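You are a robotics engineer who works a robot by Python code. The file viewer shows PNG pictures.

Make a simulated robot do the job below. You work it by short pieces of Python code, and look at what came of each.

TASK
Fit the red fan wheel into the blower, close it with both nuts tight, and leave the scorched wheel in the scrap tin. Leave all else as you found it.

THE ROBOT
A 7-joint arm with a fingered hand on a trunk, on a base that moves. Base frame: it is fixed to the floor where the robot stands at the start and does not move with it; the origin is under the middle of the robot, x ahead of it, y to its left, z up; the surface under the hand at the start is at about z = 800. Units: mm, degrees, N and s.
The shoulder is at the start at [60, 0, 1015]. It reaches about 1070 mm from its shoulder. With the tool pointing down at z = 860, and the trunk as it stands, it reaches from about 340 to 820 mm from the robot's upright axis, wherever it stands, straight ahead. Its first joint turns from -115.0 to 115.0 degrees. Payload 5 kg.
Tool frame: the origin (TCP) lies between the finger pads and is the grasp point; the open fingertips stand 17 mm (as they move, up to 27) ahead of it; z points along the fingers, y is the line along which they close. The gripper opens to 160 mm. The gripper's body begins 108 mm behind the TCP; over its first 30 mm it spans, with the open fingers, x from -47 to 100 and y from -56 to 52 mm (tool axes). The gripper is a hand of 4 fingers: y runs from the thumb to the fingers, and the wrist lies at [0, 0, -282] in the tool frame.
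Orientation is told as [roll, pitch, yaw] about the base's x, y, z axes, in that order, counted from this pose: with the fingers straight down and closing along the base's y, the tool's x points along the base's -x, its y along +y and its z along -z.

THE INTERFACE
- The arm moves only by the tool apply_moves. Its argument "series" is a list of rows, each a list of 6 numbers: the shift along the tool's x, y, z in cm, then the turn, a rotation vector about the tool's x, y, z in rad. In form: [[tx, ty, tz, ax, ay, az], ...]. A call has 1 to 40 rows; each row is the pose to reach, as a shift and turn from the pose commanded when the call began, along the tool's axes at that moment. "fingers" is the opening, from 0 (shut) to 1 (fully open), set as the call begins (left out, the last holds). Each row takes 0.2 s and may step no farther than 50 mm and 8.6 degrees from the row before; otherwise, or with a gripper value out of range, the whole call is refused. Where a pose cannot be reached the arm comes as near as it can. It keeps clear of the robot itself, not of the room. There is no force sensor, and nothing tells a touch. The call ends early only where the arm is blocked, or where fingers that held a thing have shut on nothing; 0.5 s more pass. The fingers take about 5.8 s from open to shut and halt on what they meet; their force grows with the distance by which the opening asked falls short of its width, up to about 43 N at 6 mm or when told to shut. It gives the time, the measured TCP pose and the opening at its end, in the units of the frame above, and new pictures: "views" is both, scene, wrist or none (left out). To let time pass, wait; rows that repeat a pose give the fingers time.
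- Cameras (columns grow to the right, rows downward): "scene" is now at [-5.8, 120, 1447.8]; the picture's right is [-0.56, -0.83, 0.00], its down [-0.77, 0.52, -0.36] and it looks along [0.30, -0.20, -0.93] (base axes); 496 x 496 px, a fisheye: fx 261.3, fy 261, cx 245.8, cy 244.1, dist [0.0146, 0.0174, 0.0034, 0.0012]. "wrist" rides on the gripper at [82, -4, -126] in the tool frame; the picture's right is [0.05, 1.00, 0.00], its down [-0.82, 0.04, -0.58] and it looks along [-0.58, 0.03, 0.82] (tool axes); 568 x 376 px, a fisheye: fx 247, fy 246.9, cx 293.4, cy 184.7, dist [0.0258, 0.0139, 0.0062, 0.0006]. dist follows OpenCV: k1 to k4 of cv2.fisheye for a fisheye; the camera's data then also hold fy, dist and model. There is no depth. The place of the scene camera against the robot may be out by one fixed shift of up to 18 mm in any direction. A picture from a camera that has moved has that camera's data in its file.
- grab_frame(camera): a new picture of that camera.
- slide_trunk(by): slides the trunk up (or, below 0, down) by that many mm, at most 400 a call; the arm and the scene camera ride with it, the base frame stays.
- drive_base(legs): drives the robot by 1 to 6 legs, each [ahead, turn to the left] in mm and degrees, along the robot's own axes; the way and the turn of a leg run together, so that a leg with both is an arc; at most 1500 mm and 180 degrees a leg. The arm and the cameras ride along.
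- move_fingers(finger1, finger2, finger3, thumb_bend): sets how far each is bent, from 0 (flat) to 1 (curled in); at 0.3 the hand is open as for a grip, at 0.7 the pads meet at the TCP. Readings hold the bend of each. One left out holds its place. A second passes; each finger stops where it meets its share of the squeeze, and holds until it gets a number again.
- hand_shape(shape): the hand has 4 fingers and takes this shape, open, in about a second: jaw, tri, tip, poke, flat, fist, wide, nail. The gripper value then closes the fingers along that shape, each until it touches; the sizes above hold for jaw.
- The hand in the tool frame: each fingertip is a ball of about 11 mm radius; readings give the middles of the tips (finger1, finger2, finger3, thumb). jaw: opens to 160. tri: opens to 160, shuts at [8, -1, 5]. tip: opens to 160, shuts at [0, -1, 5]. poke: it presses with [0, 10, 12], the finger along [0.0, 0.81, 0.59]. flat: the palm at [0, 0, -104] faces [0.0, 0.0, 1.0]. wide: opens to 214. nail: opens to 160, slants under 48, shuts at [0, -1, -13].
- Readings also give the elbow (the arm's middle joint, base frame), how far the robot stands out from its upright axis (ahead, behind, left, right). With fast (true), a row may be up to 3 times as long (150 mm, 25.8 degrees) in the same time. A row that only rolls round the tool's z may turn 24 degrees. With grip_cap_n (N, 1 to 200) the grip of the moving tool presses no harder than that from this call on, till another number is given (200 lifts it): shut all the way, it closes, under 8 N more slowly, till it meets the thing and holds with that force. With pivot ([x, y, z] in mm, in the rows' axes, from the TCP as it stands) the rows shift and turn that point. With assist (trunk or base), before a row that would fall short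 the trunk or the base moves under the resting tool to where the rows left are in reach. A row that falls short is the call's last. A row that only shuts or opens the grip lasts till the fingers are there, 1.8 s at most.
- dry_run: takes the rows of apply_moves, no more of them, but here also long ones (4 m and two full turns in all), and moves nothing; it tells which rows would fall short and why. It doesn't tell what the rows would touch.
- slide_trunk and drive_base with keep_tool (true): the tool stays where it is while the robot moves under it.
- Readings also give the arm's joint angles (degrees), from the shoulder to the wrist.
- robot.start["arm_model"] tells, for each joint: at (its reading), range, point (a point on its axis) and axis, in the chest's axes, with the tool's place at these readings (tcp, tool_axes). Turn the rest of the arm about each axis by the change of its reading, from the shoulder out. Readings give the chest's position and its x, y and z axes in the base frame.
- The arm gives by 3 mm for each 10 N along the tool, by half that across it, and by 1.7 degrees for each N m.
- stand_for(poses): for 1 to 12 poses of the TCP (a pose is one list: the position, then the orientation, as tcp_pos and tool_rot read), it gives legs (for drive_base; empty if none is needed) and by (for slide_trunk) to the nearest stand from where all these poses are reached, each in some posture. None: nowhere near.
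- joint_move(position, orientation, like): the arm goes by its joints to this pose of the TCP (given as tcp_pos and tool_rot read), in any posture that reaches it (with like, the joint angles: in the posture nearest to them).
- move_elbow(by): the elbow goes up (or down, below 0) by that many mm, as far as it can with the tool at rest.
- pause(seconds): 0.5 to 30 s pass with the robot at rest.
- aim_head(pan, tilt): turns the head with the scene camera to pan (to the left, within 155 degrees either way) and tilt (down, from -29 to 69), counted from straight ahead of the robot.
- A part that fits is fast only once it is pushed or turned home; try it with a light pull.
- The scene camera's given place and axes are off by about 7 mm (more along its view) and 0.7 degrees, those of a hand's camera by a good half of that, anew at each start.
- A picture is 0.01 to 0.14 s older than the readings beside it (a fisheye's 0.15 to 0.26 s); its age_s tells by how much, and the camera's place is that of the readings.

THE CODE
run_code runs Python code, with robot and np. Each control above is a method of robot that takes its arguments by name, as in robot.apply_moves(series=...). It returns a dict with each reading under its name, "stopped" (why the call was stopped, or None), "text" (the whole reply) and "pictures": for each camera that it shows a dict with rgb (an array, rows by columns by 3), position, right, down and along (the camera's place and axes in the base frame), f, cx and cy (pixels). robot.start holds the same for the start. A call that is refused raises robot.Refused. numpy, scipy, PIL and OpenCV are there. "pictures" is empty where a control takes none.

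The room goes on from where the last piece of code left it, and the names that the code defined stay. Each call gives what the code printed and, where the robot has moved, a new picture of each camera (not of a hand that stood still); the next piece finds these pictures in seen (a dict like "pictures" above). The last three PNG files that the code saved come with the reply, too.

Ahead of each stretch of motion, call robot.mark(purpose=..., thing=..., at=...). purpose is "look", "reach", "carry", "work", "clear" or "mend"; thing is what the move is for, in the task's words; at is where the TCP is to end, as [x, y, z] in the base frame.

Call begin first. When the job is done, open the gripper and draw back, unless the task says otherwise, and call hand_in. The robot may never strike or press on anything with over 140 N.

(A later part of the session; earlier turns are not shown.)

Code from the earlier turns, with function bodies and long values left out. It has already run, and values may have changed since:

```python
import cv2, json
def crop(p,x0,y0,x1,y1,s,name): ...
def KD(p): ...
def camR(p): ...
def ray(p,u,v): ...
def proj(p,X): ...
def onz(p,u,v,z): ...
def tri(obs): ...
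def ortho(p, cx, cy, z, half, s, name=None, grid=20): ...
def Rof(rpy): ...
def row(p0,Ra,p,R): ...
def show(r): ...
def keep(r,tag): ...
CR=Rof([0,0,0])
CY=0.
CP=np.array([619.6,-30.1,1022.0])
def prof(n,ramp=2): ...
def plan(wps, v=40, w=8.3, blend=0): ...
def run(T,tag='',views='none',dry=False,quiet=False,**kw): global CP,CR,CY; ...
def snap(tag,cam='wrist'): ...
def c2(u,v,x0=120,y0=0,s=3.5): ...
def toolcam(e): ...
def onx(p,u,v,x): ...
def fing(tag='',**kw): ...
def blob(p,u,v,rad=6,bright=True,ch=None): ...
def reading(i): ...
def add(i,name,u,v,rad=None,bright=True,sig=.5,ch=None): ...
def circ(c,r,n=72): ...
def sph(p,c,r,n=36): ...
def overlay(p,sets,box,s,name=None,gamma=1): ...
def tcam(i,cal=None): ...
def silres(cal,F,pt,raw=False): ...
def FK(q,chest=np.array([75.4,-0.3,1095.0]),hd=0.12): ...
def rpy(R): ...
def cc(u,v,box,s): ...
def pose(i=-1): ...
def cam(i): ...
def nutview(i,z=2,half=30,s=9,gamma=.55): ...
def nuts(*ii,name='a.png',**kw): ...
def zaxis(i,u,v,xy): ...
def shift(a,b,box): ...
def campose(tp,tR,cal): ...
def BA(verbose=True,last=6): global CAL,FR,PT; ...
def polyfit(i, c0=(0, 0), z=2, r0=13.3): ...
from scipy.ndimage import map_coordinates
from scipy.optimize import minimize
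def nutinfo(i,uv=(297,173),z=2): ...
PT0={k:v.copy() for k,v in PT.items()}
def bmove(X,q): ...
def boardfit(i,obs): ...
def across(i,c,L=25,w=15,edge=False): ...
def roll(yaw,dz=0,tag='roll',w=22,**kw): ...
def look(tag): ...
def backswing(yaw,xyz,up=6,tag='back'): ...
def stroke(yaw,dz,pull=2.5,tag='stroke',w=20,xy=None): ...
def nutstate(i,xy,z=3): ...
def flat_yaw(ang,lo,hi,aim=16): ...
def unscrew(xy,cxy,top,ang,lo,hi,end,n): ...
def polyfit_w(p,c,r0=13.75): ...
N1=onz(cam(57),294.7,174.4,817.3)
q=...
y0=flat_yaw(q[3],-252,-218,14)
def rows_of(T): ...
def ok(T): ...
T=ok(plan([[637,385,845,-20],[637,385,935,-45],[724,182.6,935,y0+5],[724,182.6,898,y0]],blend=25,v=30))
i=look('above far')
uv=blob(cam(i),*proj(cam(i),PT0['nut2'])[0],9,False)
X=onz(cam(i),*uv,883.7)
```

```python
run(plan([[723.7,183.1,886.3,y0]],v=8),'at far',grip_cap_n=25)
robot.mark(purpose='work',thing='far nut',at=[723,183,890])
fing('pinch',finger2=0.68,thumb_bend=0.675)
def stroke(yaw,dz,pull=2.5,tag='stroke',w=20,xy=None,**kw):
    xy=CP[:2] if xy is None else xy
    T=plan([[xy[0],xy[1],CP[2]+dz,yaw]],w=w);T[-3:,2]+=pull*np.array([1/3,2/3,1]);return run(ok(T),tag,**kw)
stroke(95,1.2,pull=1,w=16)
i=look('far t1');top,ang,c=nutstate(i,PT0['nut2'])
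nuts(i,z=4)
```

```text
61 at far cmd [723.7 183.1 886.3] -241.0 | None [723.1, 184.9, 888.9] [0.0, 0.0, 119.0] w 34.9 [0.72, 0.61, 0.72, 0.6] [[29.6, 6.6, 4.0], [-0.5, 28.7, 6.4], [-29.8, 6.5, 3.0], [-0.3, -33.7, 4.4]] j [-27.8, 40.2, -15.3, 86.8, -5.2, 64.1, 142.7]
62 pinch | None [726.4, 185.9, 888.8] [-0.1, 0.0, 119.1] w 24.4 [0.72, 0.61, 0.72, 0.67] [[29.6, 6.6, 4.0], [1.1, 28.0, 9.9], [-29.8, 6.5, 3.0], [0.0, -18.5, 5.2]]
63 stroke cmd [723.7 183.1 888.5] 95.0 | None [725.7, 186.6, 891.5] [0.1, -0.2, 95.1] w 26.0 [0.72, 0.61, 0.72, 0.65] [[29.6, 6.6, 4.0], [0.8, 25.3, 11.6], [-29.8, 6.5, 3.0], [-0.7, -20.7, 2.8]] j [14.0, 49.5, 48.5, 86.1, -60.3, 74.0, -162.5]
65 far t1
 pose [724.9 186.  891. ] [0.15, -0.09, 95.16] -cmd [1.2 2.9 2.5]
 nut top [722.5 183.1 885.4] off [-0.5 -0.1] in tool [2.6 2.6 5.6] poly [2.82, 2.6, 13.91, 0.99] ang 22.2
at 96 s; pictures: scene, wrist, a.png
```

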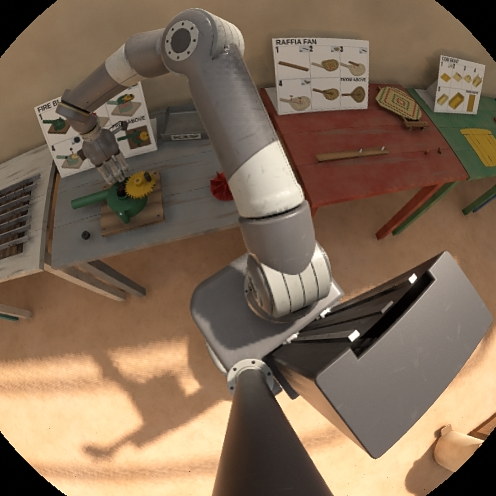

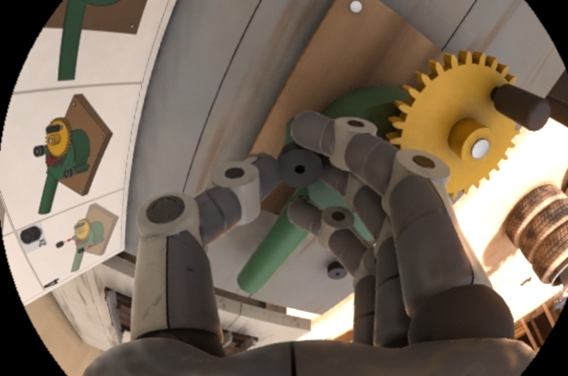

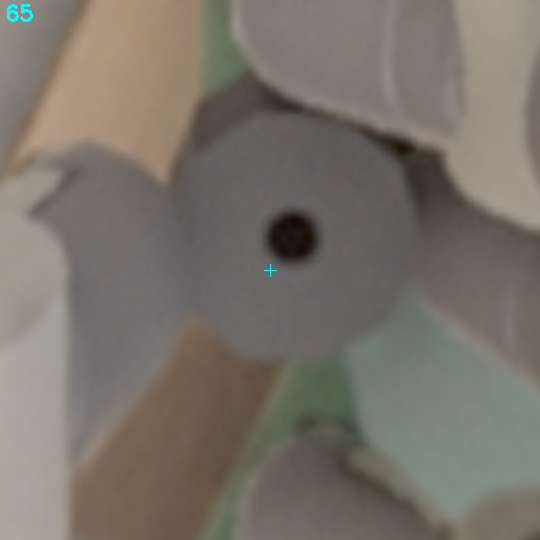

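```python
def backswing(yaw,xyz,up=6,tag='back',**kw):
    T=plan([[*xyz,yaw]],w=23);s=(T[:,3]-CY)/(yaw-CY);T[:,2]+=up*np.minimum(1,3*np.minimum(s,1-s))
    return run(ok(T),tag,**kw)
def unscrew(xy,cxy,top,ang,lo,hi,end,n,pull=3.5):
    for k in range(n):
        fing('open',finger2=0.612,thumb_bend=0.61)
        backswing(flat_yaw(ang,lo,hi,18),[*cxy,max(886.8,top+.3)],grip_cap_n=14)
        fing('pinch',finger2=0.675,thumb_bend=0.665)
        r=stroke(end,1.0,pull=pull,xy=cxy)
        i=look('turn');t,ang,c=nutstate(i,xy);rise=t-top;top=t
        if rise>2.2 or r['stopped'] or abs(c[0])>3.5: break
    return top,ang,i
top,ang,i=unscrew(PT0['nut2'],[723.5,182.8],885,22.2,-262,-230,92,3,pull=2)
nuts(65,i,z=3)
```

```text
66 open | None [721.9, 183.8, 889.0] [0.1, -0.1, 95.1] w 32.7 [0.72, 0.6, 0.72, 0.61] [[29.6, 6.6, 4.0], [0.1, 29.9, 6.0], [-29.8, 6.5, 3.0], [0.5, -30.7, 3.4]]
67 back cmd [723.5 182.8 886.8] -248.0 | None [721.9, 183.4, 887.0] [0.0, -0.1, 111.9] w 32.6 [0.72, 0.61, 0.72, 0.61] [[29.6, 6.6, 4.0], [-0.4, 27.8, 5.7], [-29.8, 6.5, 3.0], [0.5, -30.7, 3.4]] j [-28.6, 40.3, -16.4, 86.9, -4.3, 64.2, 149.1]
68 pinch | None [725.7, 185.3, 888.5] [0.0, 0.0, 112.2] w 26.6 [0.72, 0.62, 0.72, 0.66] [[29.6, 6.6, 4.0], [0.6, 25.1, 8.6], [-29.8, 6.5, 3.0], [-0.1, -22.1, 5.7]]
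69 stroke cmd [723.5 182.8 889.8] 92.0 | None [726.1, 182.5, 888.8] [0.0, 0.3, 92.0] w 25.8 [0.72, 0.62, 0.72, 0.66] [[29.6, 6.6, 4.0], [-0.5, 25.2, 9.3], [-29.8, 6.5, 3.0], [-0.1, -20.9, 4.1]] j [14.0, 49.2, 48.0, 86.7, -60.3, 73.1, -158.9]
71 turn
 pose [725.7 182.5 889. ] [-0.17, 0.34, 92.03] -cmd [ 2.2 -0.3 -0.8]
 nut top [722.5 183.2 887.3] off [-0.5 -0.1] in tool [-0.8  3.1  1.7] poly [-0.84, 3.09, 13.86, 35.31] ang 20.7
at 107 s; pictures: scene, wrist, a.png
```

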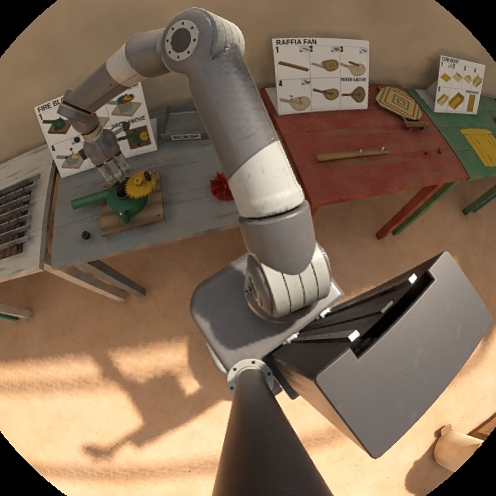

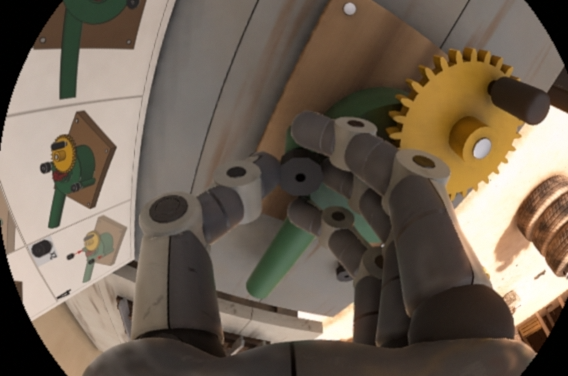

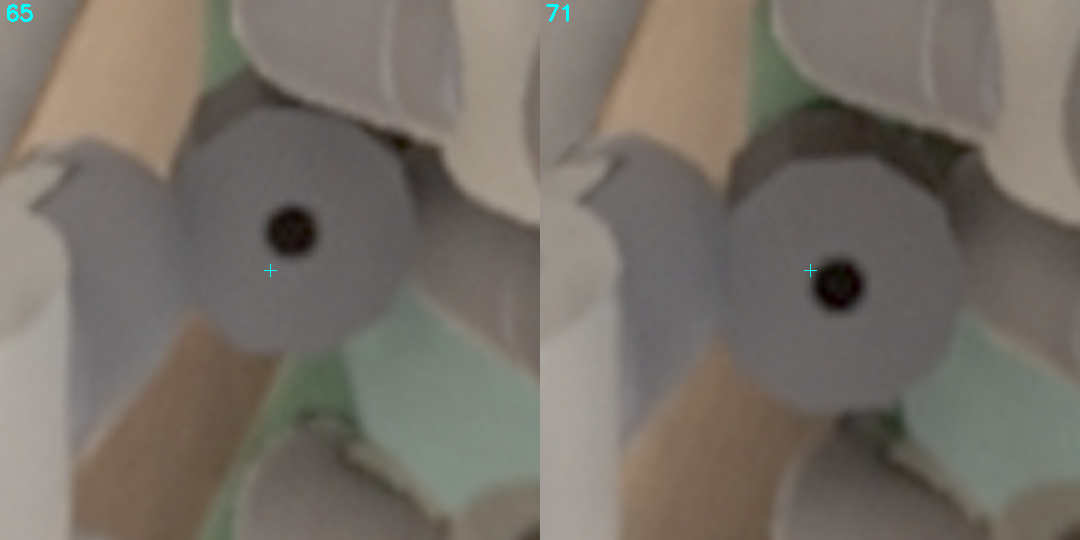

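```python
def unscrew(xy,cxy,top,ang,lo,hi,end,n,pull=3.5):
    for k in range(n):
        fing('open',finger2=0.612,thumb_bend=0.61)
        backswing(flat_yaw(ang,lo,hi,1),[*cxy,max(886.8,top+.3)],grip_cap_n=14)
        fing('pinch',finger2=0.675,thumb_bend=0.66);z0=pose()[0][2]
        r=stroke(end,1.0,pull=pull,xy=cxy)
        i=look('turn');t,ang,c=nutstate(i,xy);top+=1;print(' hand rose',round(pose()[0][2]-z0,1))
        if t-top>2.5 or pose()[0][2]-CP[2]>0 or r['stopped'] or abs(c[0])>3.5: break
    return top,ang,i
top,ang,i=unscrew(PT0['nut2'],[723.5,182.8],885.8,20.7,-262,-228,92,3,pull=3.5)
nuts(71,i,z=3)
```

```text
72 open | None [722.8, 184.2, 889.5] [0.0, 0.3, 92.1] w 33.1 [0.72, 0.61, 0.72, 0.61] [[29.6, 6.6, 4.0], [0.4, 29.2, 7.3], [-29.8, 6.5, 3.0], [0.3, -30.7, 3.7]]
73 back cmd [723.5 182.8 886.8] -230.0 | None [723.0, 183.9, 888.1] [0.3, -0.2, 130.1] w 32.9 [0.72, 0.61, 0.72, 0.61] [[29.6, 6.6, 4.0], [0.6, 27.8, 6.1], [-29.8, 6.5, 3.0], [0.3, -30.7, 3.7]] j [-24.9, 40.0, -11.1, 86.5, -8.6, 64.0, 133.9]
74 pinch | None [725.2, 185.4, 888.1] [0.3, -0.1, 130.3] w 25.5 [0.72, 0.62, 0.72, 0.67] [[29.6, 6.6, 4.0], [0.3, 25.5, 7.6], [-29.8, 6.5, 3.0], [0.6, -21.2, 5.1]]
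75 stroke cmd [723.5 182.8 891.3] 92.0 | None [725.3, 182.8, 889.9] [-0.2, 0.2, 92.0] w 26.1 [0.72, 0.62, 0.72, 0.66] [[29.6, 6.6, 4.0], [0.3, 25.3, 8.6], [-29.8, 6.5, 3.0], [0.7, -22.1, 3.8]] j [14.3, 49.3, 48.6, 86.8, -60.7, 73.4, -158.9]
77 turn
 pose [724.7 183.2 890.1] [-0.2, 0.2, 92.03] -cmd [ 1.2  0.4 -1.2]
 nut top [722.3 183.1 888.3] off [-0.8 -0.1] in tool [0.  2.4 1.8] poly [0.05, 2.51, 13.87, 3.4] ang 16.6
 hand rose 2.2
78 open | None [722.5, 182.9, 892.6] [-0.2, 0.2, 91.9] w 33.1 [0.72, 0.61, 0.72, 0.61] [[29.6, 6.6, 4.0], [-0.1, 27.8, 7.1], [-29.8, 6.5, 3.0], [0.0, -30.6, 3.6]]
79 back cmd [723.5 182.8 887.1] -234.0 | None [721.7, 183.3, 887.0] [0.0, -0.2, 126.0] w 33.0 [0.72, 0.61, 0.72, 0.61] [[29.6, 6.6, 4.0], [-0.7, 27.8, 5.4], [-29.8, 6.5, 3.0], [0.0, -30.6, 3.6]] j [-25.1, 39.7, -11.3, 86.9, -8.3, 63.6, 138.0]
80 pinch | None [724.4, 185.5, 889.2] [-0.1, 0.0, 126.3] w 26.0 [0.72, 0.62, 0.72, 0.67] [[29.6, 6.6, 4.0], [0.1, 25.1, 7.7], [-29.8, 6.5, 3.0], [0.3, -21.3, 4.7]]
81 stroke cmd [723.5 182.8 891.6] 92.0 | None [725.5, 183.6, 889.8] [0.0, 0.0, 92.3] w 26.1 [0.72, 0.62, 0.72, 0.66] [[29.6, 6.6, 4.0], [0.1, 25.1, 7.7], [-29.8, 6.5, 3.0], [0.2, -22.0, 3.6]] j [14.6, 49.5, 48.9, 86.7, -60.8, 73.5, -159.0]
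83 turn
 pose [725.2 182.9 890. ] [-0.06, -0.01, 92.19] -cmd [ 1.7  0.1 -1.6]
 nut top [722.6 183.2 887.8] off [-0.5 -0.1] in tool [-0.4  2.6  2.2] poly [-0.34, 2.71, 13.92, 4.12] ang 16.1
 hand rose 0.5
84 open | None [722.7, 183.4, 892.1] [0.1, 0.0, 92.3] w 33.2 [0.72, 0.61, 0.72, 0.6] [[29.6, 6.6, 4.0], [-0.1, 28.6, 6.9], [-29.8, 6.5, 3.0], [0.3, -31.5, 4.1]]
85 back cmd [723.5 182.8 888.1] -235.0 | None [722.8, 184.2, 887.7] [-0.3, -0.1, 125.0] w 32.9 [0.72, 0.61, 0.72, 0.61] [[29.6, 6.6, 4.0], [-0.3, 28.7, 6.5], [-29.8, 6.5, 3.0], [0.3, -31.5, 4.1]] j [-24.9, 39.5, -11.0, 87.2, -8.2, 63.2, 139.2]
86 pinch | None [723.8, 185.3, 889.1] [-0.2, 0.1, 125.3] w 25.9 [0.72, 0.62, 0.72, 0.67] [[29.6, 6.6, 4.0], [-0.4, 24.6, 8.6], [-29.8, 6.5, 3.0], [-0.2, -20.2, 5.0]]
87 stroke cmd [723.5 182.8 892.6] 92.0 | None [722.7, 184.7, 894.8] [-0.3, -0.1, 92.3] w 23.9 [0.72, 0.61, 0.72, 0.66] [[29.6, 6.6, 4.0], [-0.1, 27.4, 9.0], [-29.8, 6.5, 3.0], [-0.5, -18.0, 3.1]] j [15.2, 49.7, 50.2, 86.9, -61.9, 74.2, -158.7]
89 turn
 pose [724.  184.2 893.7] [-0.26, -0.07, 92.17] -cmd [0.5 1.4 1.1]
 nut top [717.6 182.3 894.9] off [-5.4 -1. ] in tool [ 1.7  6.5 -1.2] poly [1.92, 6.56, 13.4, 0.9] ang 19.3
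 hand rose 4.5
at 140 s; pictures: scene, wrist, a.png
```

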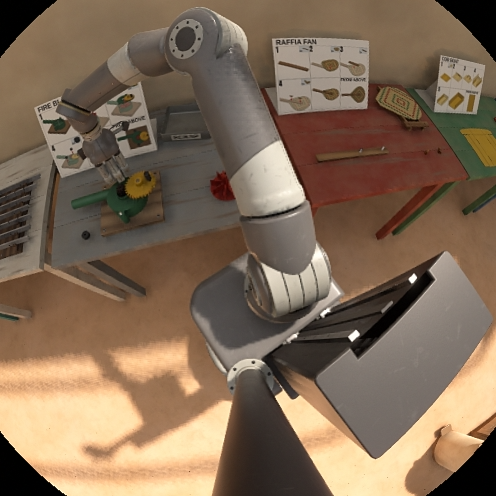

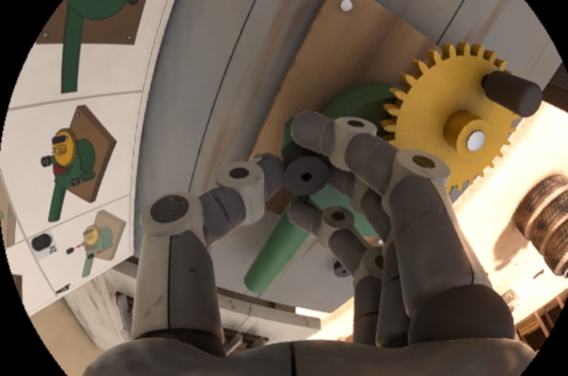

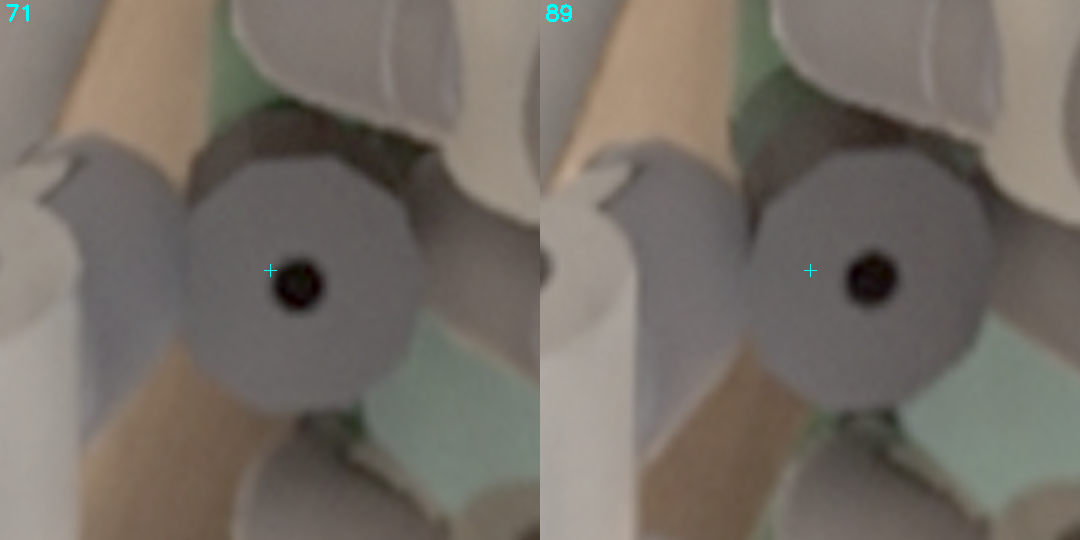

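```python
robot.mark(purpose='carry',thing='far nut',at=[662,445,821])
T=ok(plan([[723.5,182.8,900,92],[723.5,182.8,930,88],[662,445,915,-15],[662,445,835,-20]],blend=20))
T=np.vstack([T,[[662,445,828,-20],[662,445,823,-20],[662,445,819.5,-20]]])
run(T,'nut2 down')
i=look('nut2 down')
nuts(89,i,z=3)
```

```text
90 nut2 down cmd [662.  445.  819.5] -20.0 | None [659.6, 446.7, 821.0] [0.1, -0.1, -20.0] w 28.3 [0.72, 0.63, 0.72, 0.65] [[29.6, 6.6, 4.0], [0.0, 23.1, 7.8], [-29.8, 6.5, 3.0], [0.3, -25.4, 6.1]] j [-22.1, 59.2, 33.1, 68.9, -52.4, 71.4, -31.8]
92 nut2 down
 pose [660.2 445.9 820.9] [-0.01, -0.13, -19.99] -cmd [-1.8  0.9  1.4]
at 145 s; pictures: scene, wrist, a.png
```

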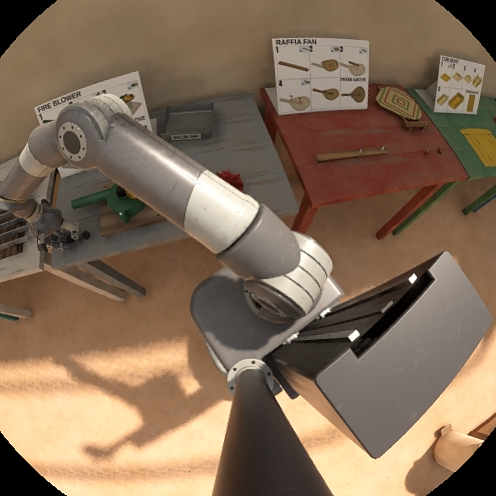

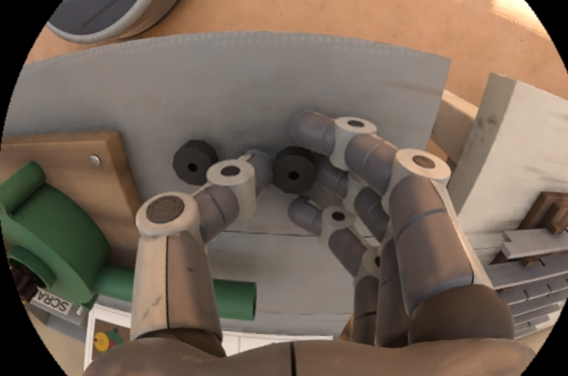

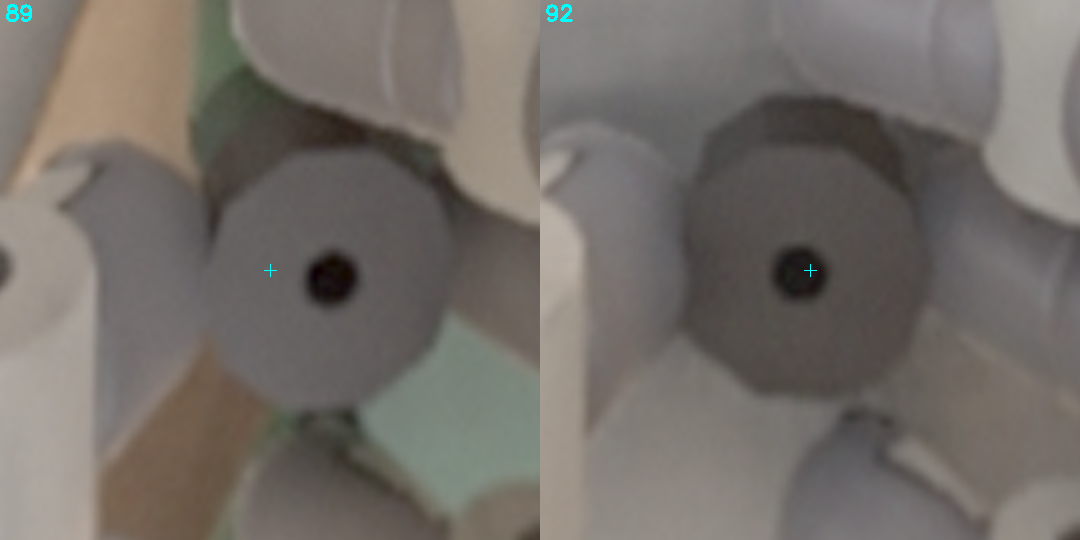

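```python
robot.mark(purpose='clear',thing='far nut',at=[662,445,821])
fing('open',finger2=0.60,thumb_bend=0.605)
i=look('nut2 released');uv=nutinfo(i,z=3.5);N2=onz(cam(i),*uv,817.3);print(N2,polyfit_w(cam(i),N2))
def auto(i,n,rad,bright=True,sig=.5):
    u,v=proj(cam(i),PT[n])[0];add(i,n,u,v,rad,bright,sig)
for i in (28,32,50):
    auto(i,'pin',9);auto(i,'s_nr',9);auto(i,'nut2',7,False)
for i in (60,65,71,89): auto(i,'s_fr',9)
auto(60,'nut2',8,False);auto(60,'s_nl',5,sig=.8)
for i in (53,57): auto(i,'s_nl',10,sig=1)
add(53,'s_nr',*cc(102,143,(0,130),6),sig=1)
add(65,'axle',480,148,14,sig=.7);add(71,'axle',483,148,14,sig=.7);add(89,'axle',476,141,14,sig=.7)
add(57,'N1',294.7,174.4);add(60,'N1',272,270.5,4,False,sig=.7);add(92,'N1',193,167,7,False)
BA(last=20)
```

```text
93 open | None [659.6, 446.6, 820.7] [0.0, -0.1, -20.0] w 34.8 [0.72, 0.6, 0.72, 0.6] [[29.6, 6.6, 4.0], [0.1, 30.4, 6.7], [-29.8, 6.5, 3.0], [0.2, -32.6, 3.5]]
95 nut2 released
 pose [660.5 446.2 820.8] [0.03, -0.16, -20.02] -cmd [-1.5  1.2  1.3]
95 hole [296.5 174.3] [0.  0.9] poly [0.13, 1.14, 13.98, 0.8] world ang 15.2
[660.8 447.  817.3] [660.8 447.3  14.   15.2]
cal [81.69, -5.1, -123.82, 0.05, -0.07, -0.18, -0.29, 0.06, 0.2, -0.15, -0.02] sd [0.48, 0.49, 0.99, 0.16, 0.19, 0.12, 0.62, 0.64, 0.64, 0.25, 0.1] cost 29.7
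N1 [635.7 385.4 818. ] sd [0.6 0.6 1.3] []
axle [627.  138.6 910.2] sd [0.6 0.4 1.1] []
nut1 [585.8 234.3 884.1] sd [0.4 0.4 1. ] []
nut2 [722.8 183.1 884.2] sd [0.4 0.4 1. ] [(6, [0.4, -1.4])]
pin [649.7 196.6 895.4] sd [0.3 0.3 1.2] []
red [ 515.5 -100.   873.3] sd [0.7 0.9 2.1] []
s_fl [762.  256.4 820.2] sd [0.7 0.6 1.1] []
s_fr [696.3  77.4 820.1] sd [0.5 0.4 1.1] []
s_nl [602.8 315.8 820.1] sd [0.4 0.5 1. ] []
s_nr [536.6 137.  820.2] sd [0.4 0.3 1. ] []
frame 0 [544.8 -31.  942. ] -read [ 0.5  0.3 -0.5] -cmd [ 0.5 -0.4 -0.5] -fk [0. 0. 0.] [0.02, -0.03, -0.08]
frame 1 [ 619.7  -29.5 1022.5] -read [0.  0.6 1. ] -cmd [0.1 0.6 0.5] -fk [-0.3  0.3 -0.5] [-0.01, 0.04, 0.04]
frame 3 [639.6 191.7 985.3] -read [ 0.5 -0.6  0.9] -cmd [-0.4  1.7  0.3] -fk [-0.6  0.3  0.1] [-0.44, -0.11, -109.59]
frame 6 [585.6 238.8 926.3] -read [-0.3 -0.  -1.4] -cmd [-0.4  0.8  1.3] -fk [-0.4  0.3 -0.1] [0.33, -0.11, 115.33]
frame 8 [585.7 236.5 885.2] -read [ 1.3 -0.   0. ] -cmd [-1.1  1.7  1.2] -fk [-0.1  0.5  0.6] [0.22, -0.08, 115.38]
frame 11 [587.6 235.  887.1] -read [ 2.   0.1 -0.1] -cmd [0.8 1.7 3.6] -fk [-0.1  0.5  0.1] [-0.52, 0.09, 114.91]
frame 28 [584.7 234.1 888.5] -read [-0.   0.9 -1.7] -cmd [-1.3  0.6  0.5] -fk [-0.4  0.5  0.2] [-0.17, -0.01, 109.99]
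frame 32 [587.4 234.5 890.4] -read [-0.4  1.3 -0. ] -cmd [ 1.4  0.5 -1.1] -fk [ 0.3  0.3 -0.6] [-0.11, 0.09, 108.42]
frame 50 [585.8 235.  892.1] -read [-0.2 -0.8  0.3] -cmd [0.  1.  0.1] -fk [-0.1  0.4 -0.3] [-0.08, -0.1, 108.02]
frame 53 [636.  385.3 833.2] -read [ 0.6 -1.1 -0.8] -cmd [-1.   0.3  1.2] -fk [0.1 1.2 0.5] [0.01, -0.09, -20.02]
frame 57 [636.3 385.4 820.4] -read [ 0.7 -0.8 -0.6] -cmd [-0.7  0.4  0.9] -fk [0.4 0.8 0.3] [0.01, -0.08, -19.97]
frame 60 [723.5 182.9 899. ] -read [-0.1 -0.5  0. ] -cmd [-0.5  0.3  1. ] -fk [0.1 1.2 0.1] [-0.12, -0.05, 118.98]
frame 65 [725.3 186.  891. ] -read [-0.4 -0.5 -0.6] -cmd [1.6 2.9 2.5] -fk [0.6 0.7 0.1] [0.11, -0.09, 95.11]
frame 71 [726.  182.2 888.5] -read [-0.1 -0.3 -0.3] -cmd [ 2.5 -0.6 -1.3] -fk [ 0.4  0.3 -0.5] [-0.14, 0.37, 92.11]
frame 89 [723.9 184.3 893.7] -read [ 1.  -0.1 -1.1] -cmd [0.4 1.5 1.1] -fk [-0.4  0.7  0.3] [-0.25, -0.1, 92.19]
frame 92 [660.3 445.8 821.1] -read [ 0.8 -0.5  0.1] -cmd [-1.7  0.8  1.6] -fk [-0.1  0.5  0.2] [0.0, -0.08, -20.0]
at 147 s; pictures: scene, wrist
```

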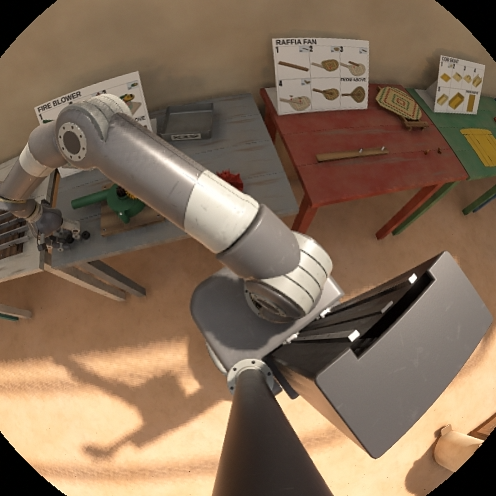

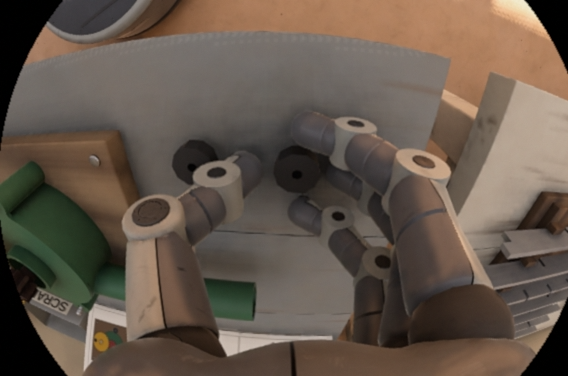

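```python
C=PT['pin'][:2].copy();G=PT['axle'][:2].copy();ST1=PT['nut1'][:2].copy();ST2=PT['nut2'][:2].copy()
print(np.linalg.norm(G-C),np.degrees(np.arctan2(*(C-G)[::-1])),np.degrees(np.arctan2(*(ST2-ST1)[::-1])),np.linalg.norm(ST1-C),np.linalg.norm(ST2-C))
sets=[circ([*C,866.5],64),circ([*C,866.5],26,40),circ([*C,877],26,40),circ([*G,889],52,64),circ([*G,881],52,64),np.vstack([circ([*ST1,866.5],3,8),circ([*ST1,876.5],3,8),circ([*C,894],16,24)])]
overlay(cam(53),sets,(0,180,130,320),8,'a.png',gamma=.6)
overlay(cam(50),sets,(100,0,340,180),5.5,'b.png',gamma=.6)
overlay(cam(89),sets,(330,30,550,210),6,'c.png',gamma=.6);
```

```text
62.267838128315965 68.6259684716757 -20.45746655137395 74.1278264092309 74.37306995541489
at 147 s; pictures: a.png, b.png, c.png
```

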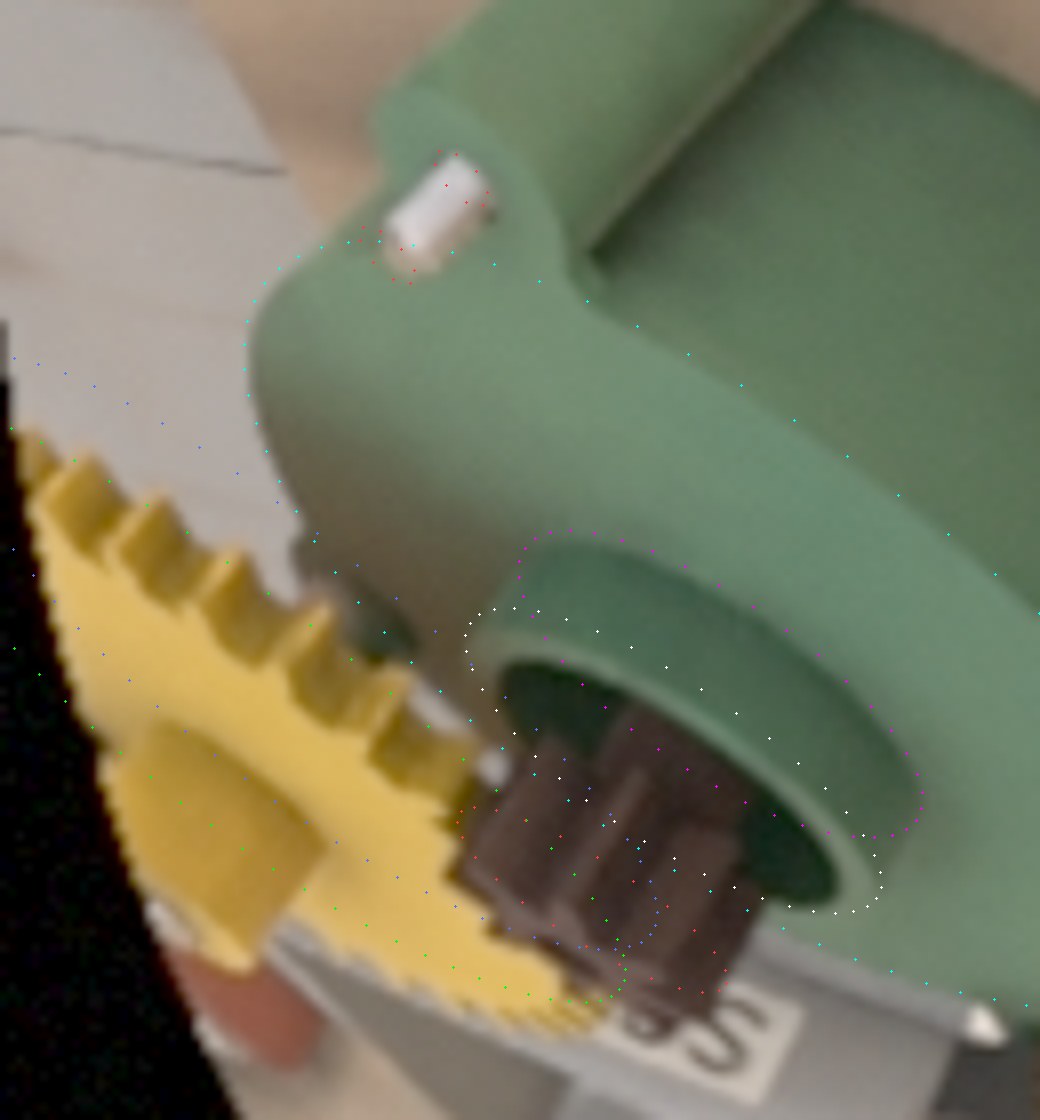

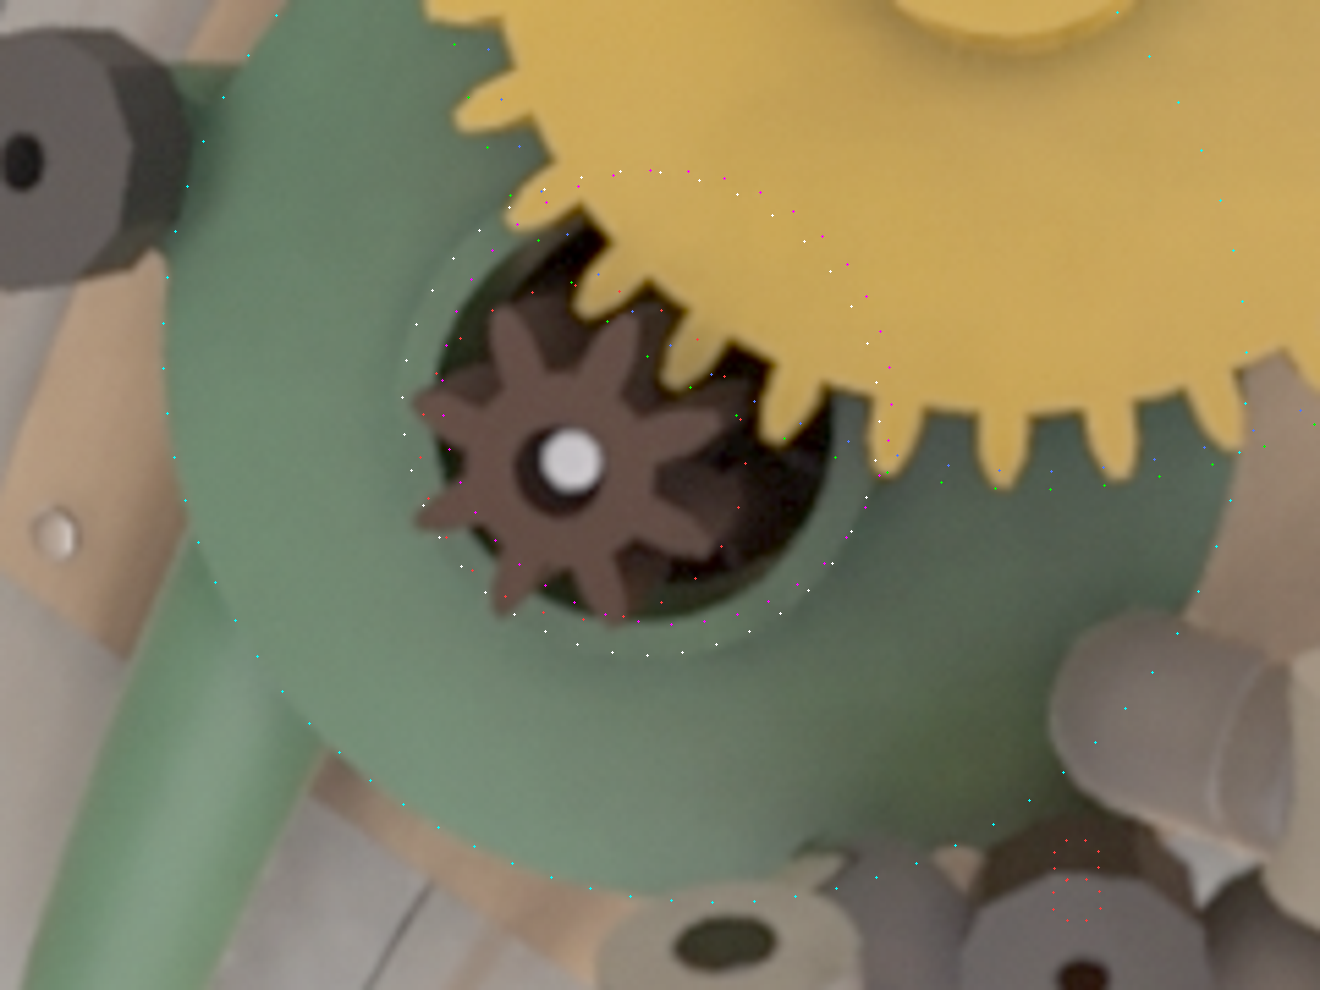

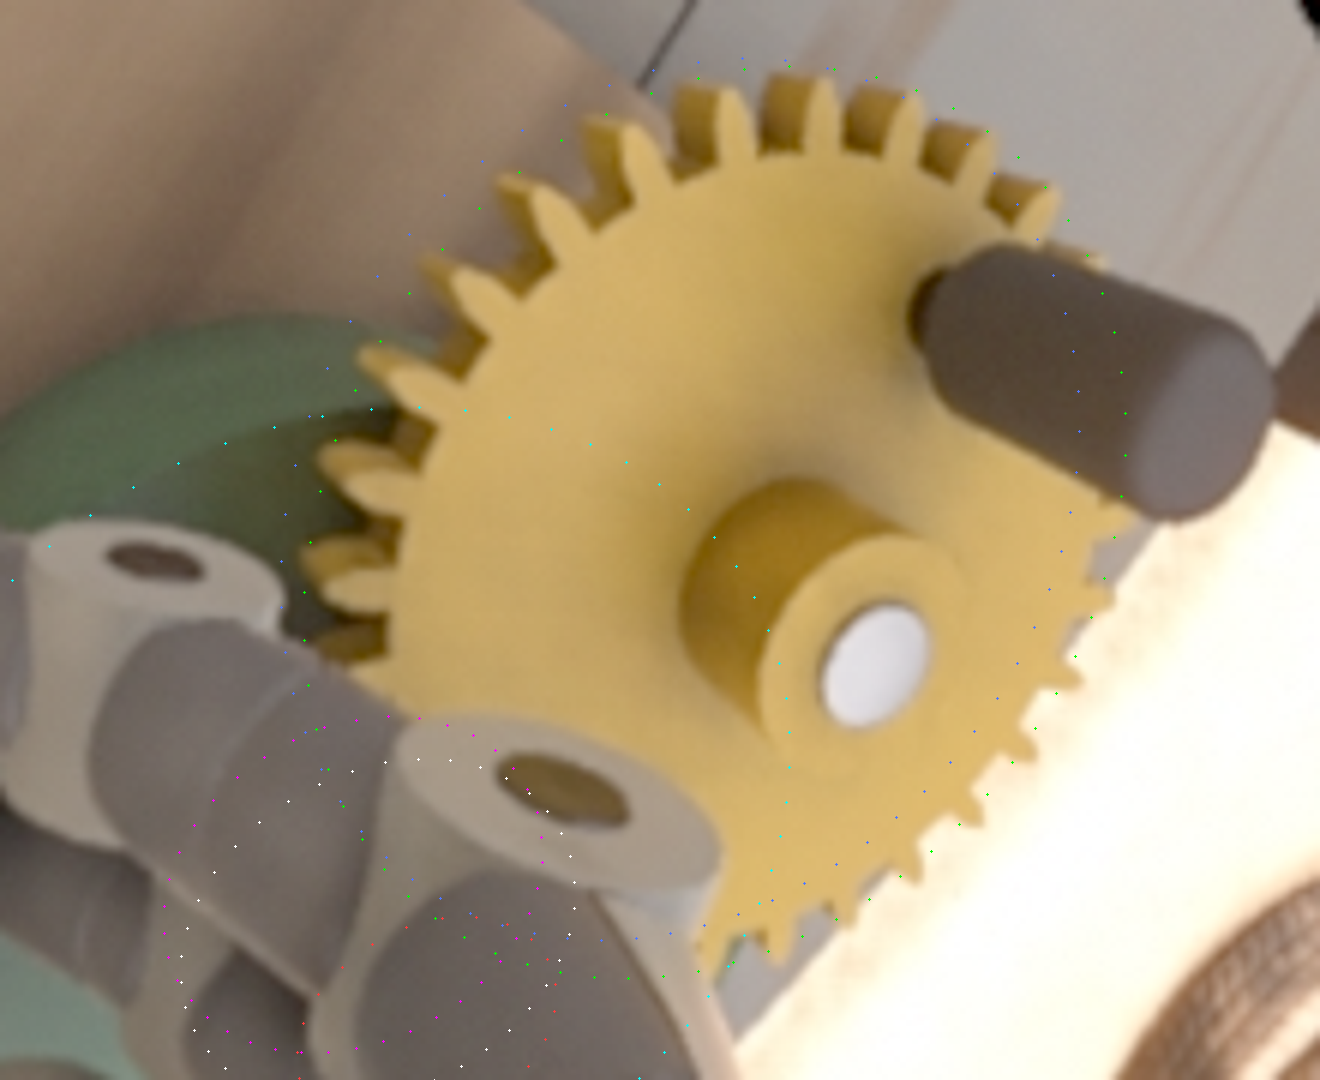

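```python
BN=np.array([np.cos(np.radians(-20.5)),np.sin(np.radians(-20.5))]);BT=np.array([-BN[1],BN[0]])
robot.mark(purpose='clear',thing='far nut',at=[662,445,865])
run(plan([[662,445,865,-20]],v=25),'up')
g=C-6*BT
robot.mark(purpose='reach',thing='blower cover',at=[float(g[0]),float(g[1]),885])
T=ok(plan([[660,420,935,-35],[g[0]+.6,g[1]-.5,940,-108],[g[0]+.6,g[1]-.5,908,-110.5]],blend=30))
run(T,'above collar',fingers=0.41,grip_cap_n=200)
i=look('above collar')
sets=[circ([*C,867.3],64),circ([*C,879.3],26,40),circ([*G,895],51,64),np.vstack([circ([*ST1,877],3,8),circ([*ST2,877],3,8),circ([*C,895.4],3,8)])]
overlay(cam(i),sets,(150,40,450,320),4,'a.png',gamma=.7);
```

```text
96 up cmd [662. 445. 865.] -20.0 | None [658.4, 445.9, 867.7] [0.1, -0.1, -20.0] w 34.4 [0.72, 0.6, 0.72, 0.6] [[29.6, 6.6, 4.0], [0.1, 30.4, 6.7], [-29.8, 6.5, 3.0], [0.2, -32.6, 3.5]] j [-22.0, 55.4, 33.4, 68.6, -51.6, 75.8, -34.5]
97 above collar cmd [648.2 190.4 908. ] -110.5 | None [649.5, 191.5, 908.6] [0.0, 0.2, -110.5] w 64.8 [0.54, 0.53, 0.03, 0.54] [[29.9, 43.3, 6.9], [0.6, 42.8, 6.7], [-30.7, 122.9, -11.5], [-0.2, -44.8, 3.5]] j [-4.6, 30.4, 19.9, 101.2, -28.5, 58.9, 34.9]
99 above collar
 pose [649.2 191.5 908.2] [-0.0, 0.19, -110.42] -cmd [1.  1.  0.2]
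at 152 s; pictures: scene, wrist, a.png
```

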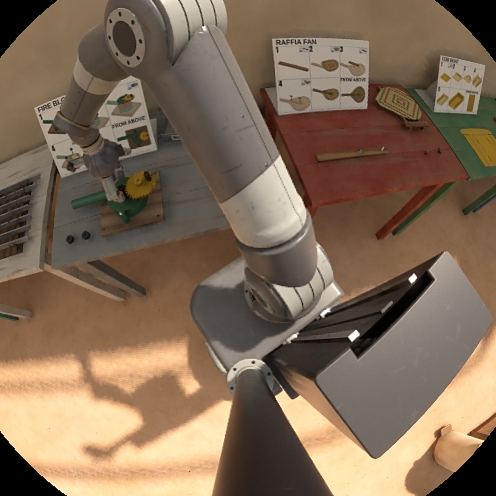

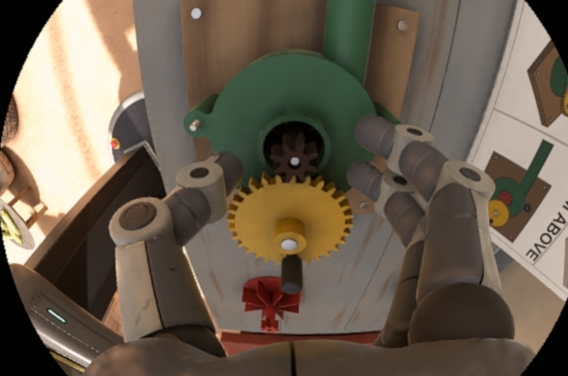

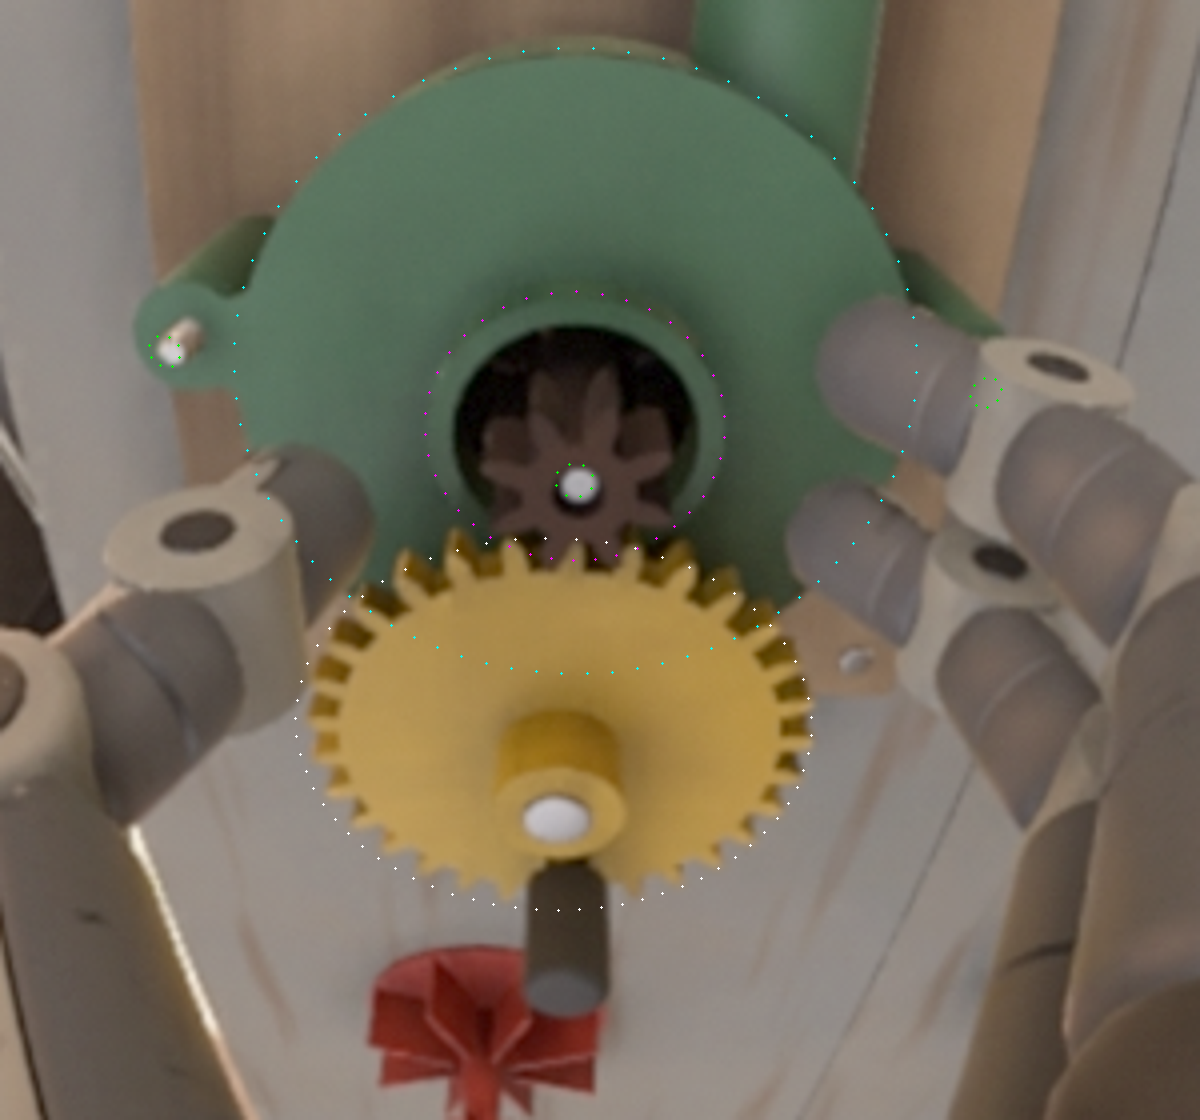

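```python
run(plan([[646.9,190.2,884.8,-110.5]],v=12),'at collar')
def hold(n=1): return np.tile(np.r_[CP,CY],(n,1))
run(hold(1),'grip collar',fingers=0,grip_cap_n=35)
i=look('collar gripped');ICG=i;print(reading(i)['fingertips'],reading(i)['grip_width'])
overlay(cam(i),sets,(150,40,450,320),4,'a.png',gamma=.7);
```

```text
100 at collar cmd [646.9 190.2 884.8] -110.5 | None [644.7, 190.9, 885.9] [0.0, 0.1, -110.4] w 64.9 [0.54, 0.53, 0.03, 0.54] [[29.9, 43.3, 6.9], [0.2, 44.3, 7.5], [-30.7, 122.9, -11.5], [-0.2, -44.8, 3.5]] j [-4.0, 32.2, 20.8, 102.6, -29.5, 55.8, 37.4]
101 grip collar cmd [646.9 190.2 884.8] -110.5 | None [647.4, 193.3, 891.3] [0.2, 0.4, -110.3] w 33.7 [0.67, 0.62, 0.15, 0.62] [[31.0, 17.9, 4.5], [0.7, 28.5, 5.3], [-29.9, 109.1, -2.6], [-0.6, -22.8, 0.5]] j [-4.0, 31.9, 20.8, 102.2, -29.5, 56.3, 37.2]
103 collar gripped
 pose [648.2 192.1 891.1] [0.38, 0.36, -110.42] -cmd [1.3 1.9 6.3]
[[31.0, 17.9, 4.5], [0.7, 28.5, 5.3], [-30.9, 96.3, 4.1], [-0.6, -22.8, 0.5]] 33.0
at 155 s; pictures: scene, wrist, a.png
```

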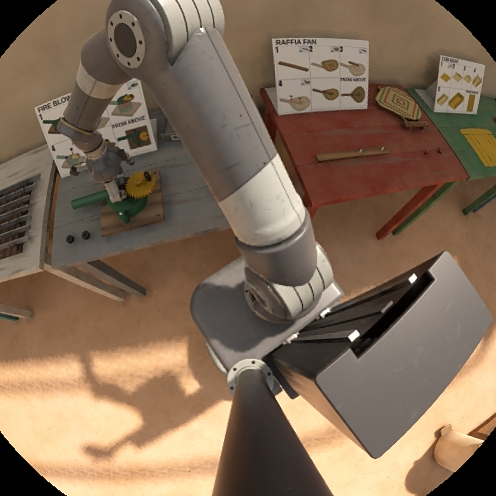

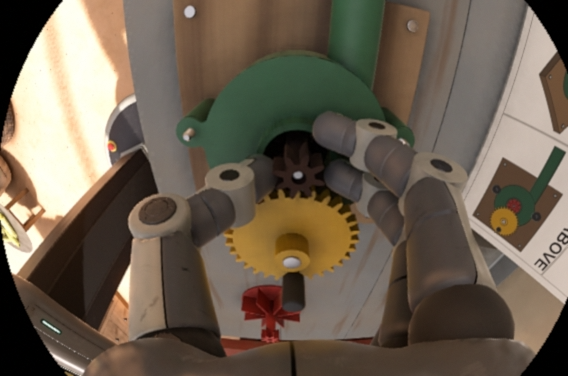

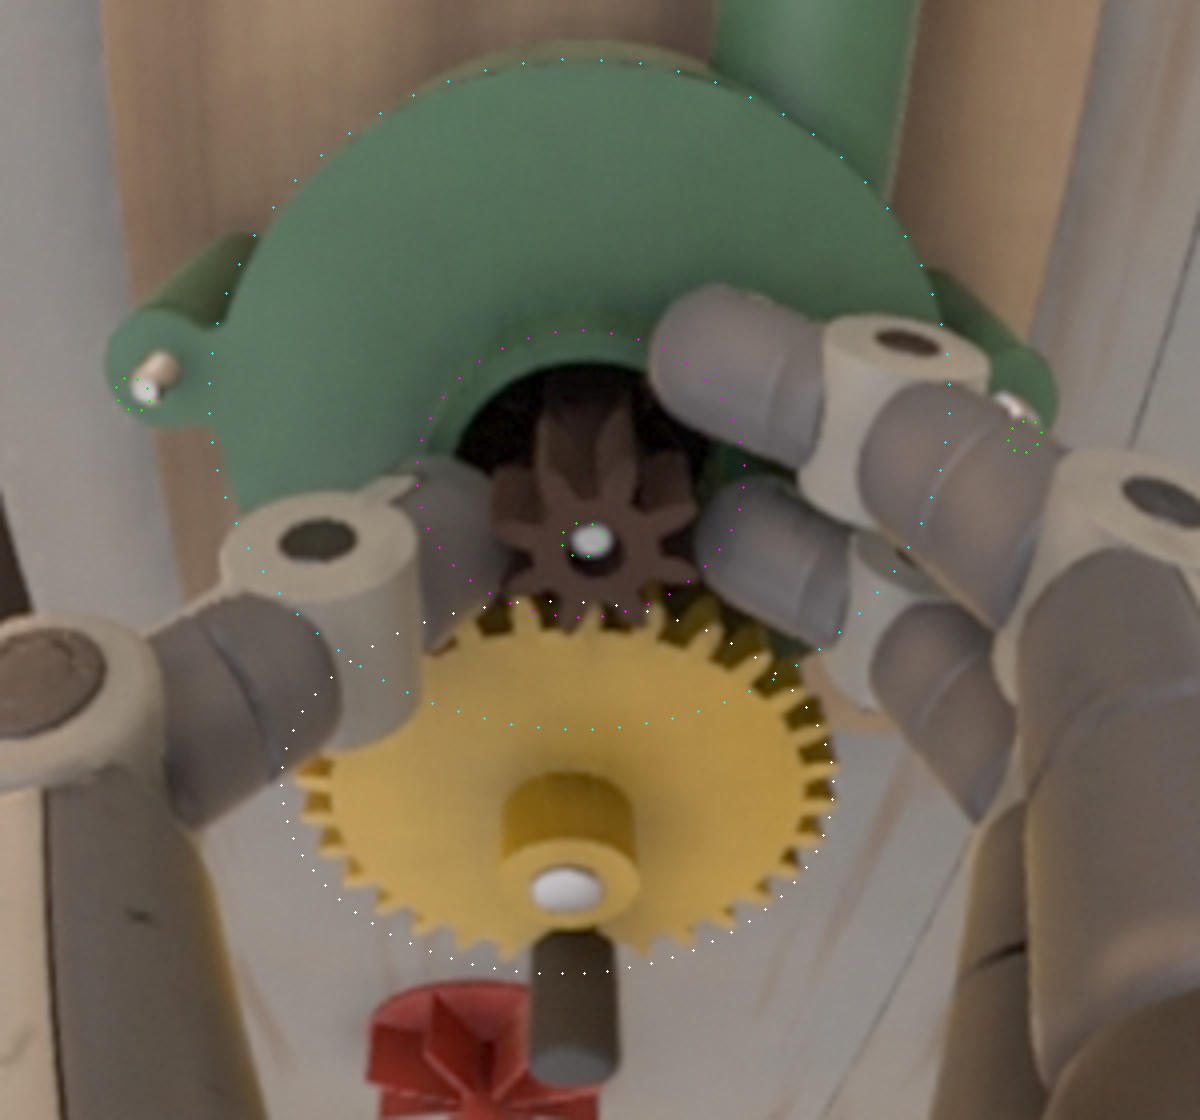

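```python
G=C-62*BT
robot.mark(purpose='mend',thing='blower cover',at=[float(G[0]),float(G[1]),894])
run([[646.9,190.2,z,-110.5] for z in (888,890,891,893,897,901)],'release',fingers=0.45)
r=robot.hand_shape(shape='jaw');keep(r,'jaw');show(r)
robot.mark(purpose='reach',thing='blower cover',at=[float(G[0]),float(G[1]),894])
if min(abs(t[1]) for t in r['fingertips'])>72:
    run(plan([[G[0]-.3,G[1]-.8,893.7,-110.5]],v=12),'at gear',fingers=0.74)
i=look('at gear');print(reading(i)['fingertips'])
sets=[circ([*C,867.3],63),circ([*G,894.5],51,64),circ([*G,886.5],51,64)]
overlay(cam(i),sets,(120,0,480,280),3.5,'a.png',gamma=.7);
```

```text
104 release cmd [646.9 190.2 901. ] -110.5 | None [646.2, 192.9, 901.7] [0.0, 0.1, -110.5] w 72.1 [0.52, 0.52, 0.02, 0.52] [[30.7, 46.1, 6.0], [-0.1, 47.0, 5.8], [-29.8, 124.7, -13.9], [-0.7, -48.9, 3.8]] j [-3.9, 30.9, 21.0, 101.9, -29.4, 58.1, 36.2]
{'stopped': None, 'time': 157.4, 'tcp_pos': [646.4, 192.9, 901.3], 'tool_rot': [0.0, 0.1, -110.5], 'grip_width': 160.1, 'shape': 'jaw', 'bend': [0.3, 0.3, 0.29, 0.32], 'fingertips': [[30.3, 90.1, 6.5], [0.2, 88.7, 7.0], [-30.7, 91.1, 5.6], [-0.3, -88.9, 6.4]], 'joint angles': [-3.9, 30.9, 21.0, 101.9, -29.4, 58.1, 36.2], 'robot x, y, heading': [76.6, 1.8, -0.1], 'chest position': [73.2, 0.6, 1095.3]}
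106 at gear cmd [627.6 137.7 893.7] -110.5 | None [625.9, 139.0, 894.2] [0.0, 0.1, -110.5] w 118.9 [0.41, 0.41, 0.41, 0.41] [[30.0, 69.6, 7.9], [0.0, 68.8, 7.4], [-30.0, 69.1, 7.4], [0.4, -72.1, 3.2]] j [1.5, 27.3, 20.6, 109.2, -26.9, 53.3, 32.4]
108 at gear
 pose [626.7 139.1 894.1] [-0.01, 0.1, -110.44] -cmd [-1.   1.4  0.4]
[[30.0, 69.6, 7.9], [0.0, 68.8, 7.4], [-30.0, 69.1, 7.4], [0.4, -72.1, 3.2]]
at 160 s; pictures: scene, wrist, a.png
```

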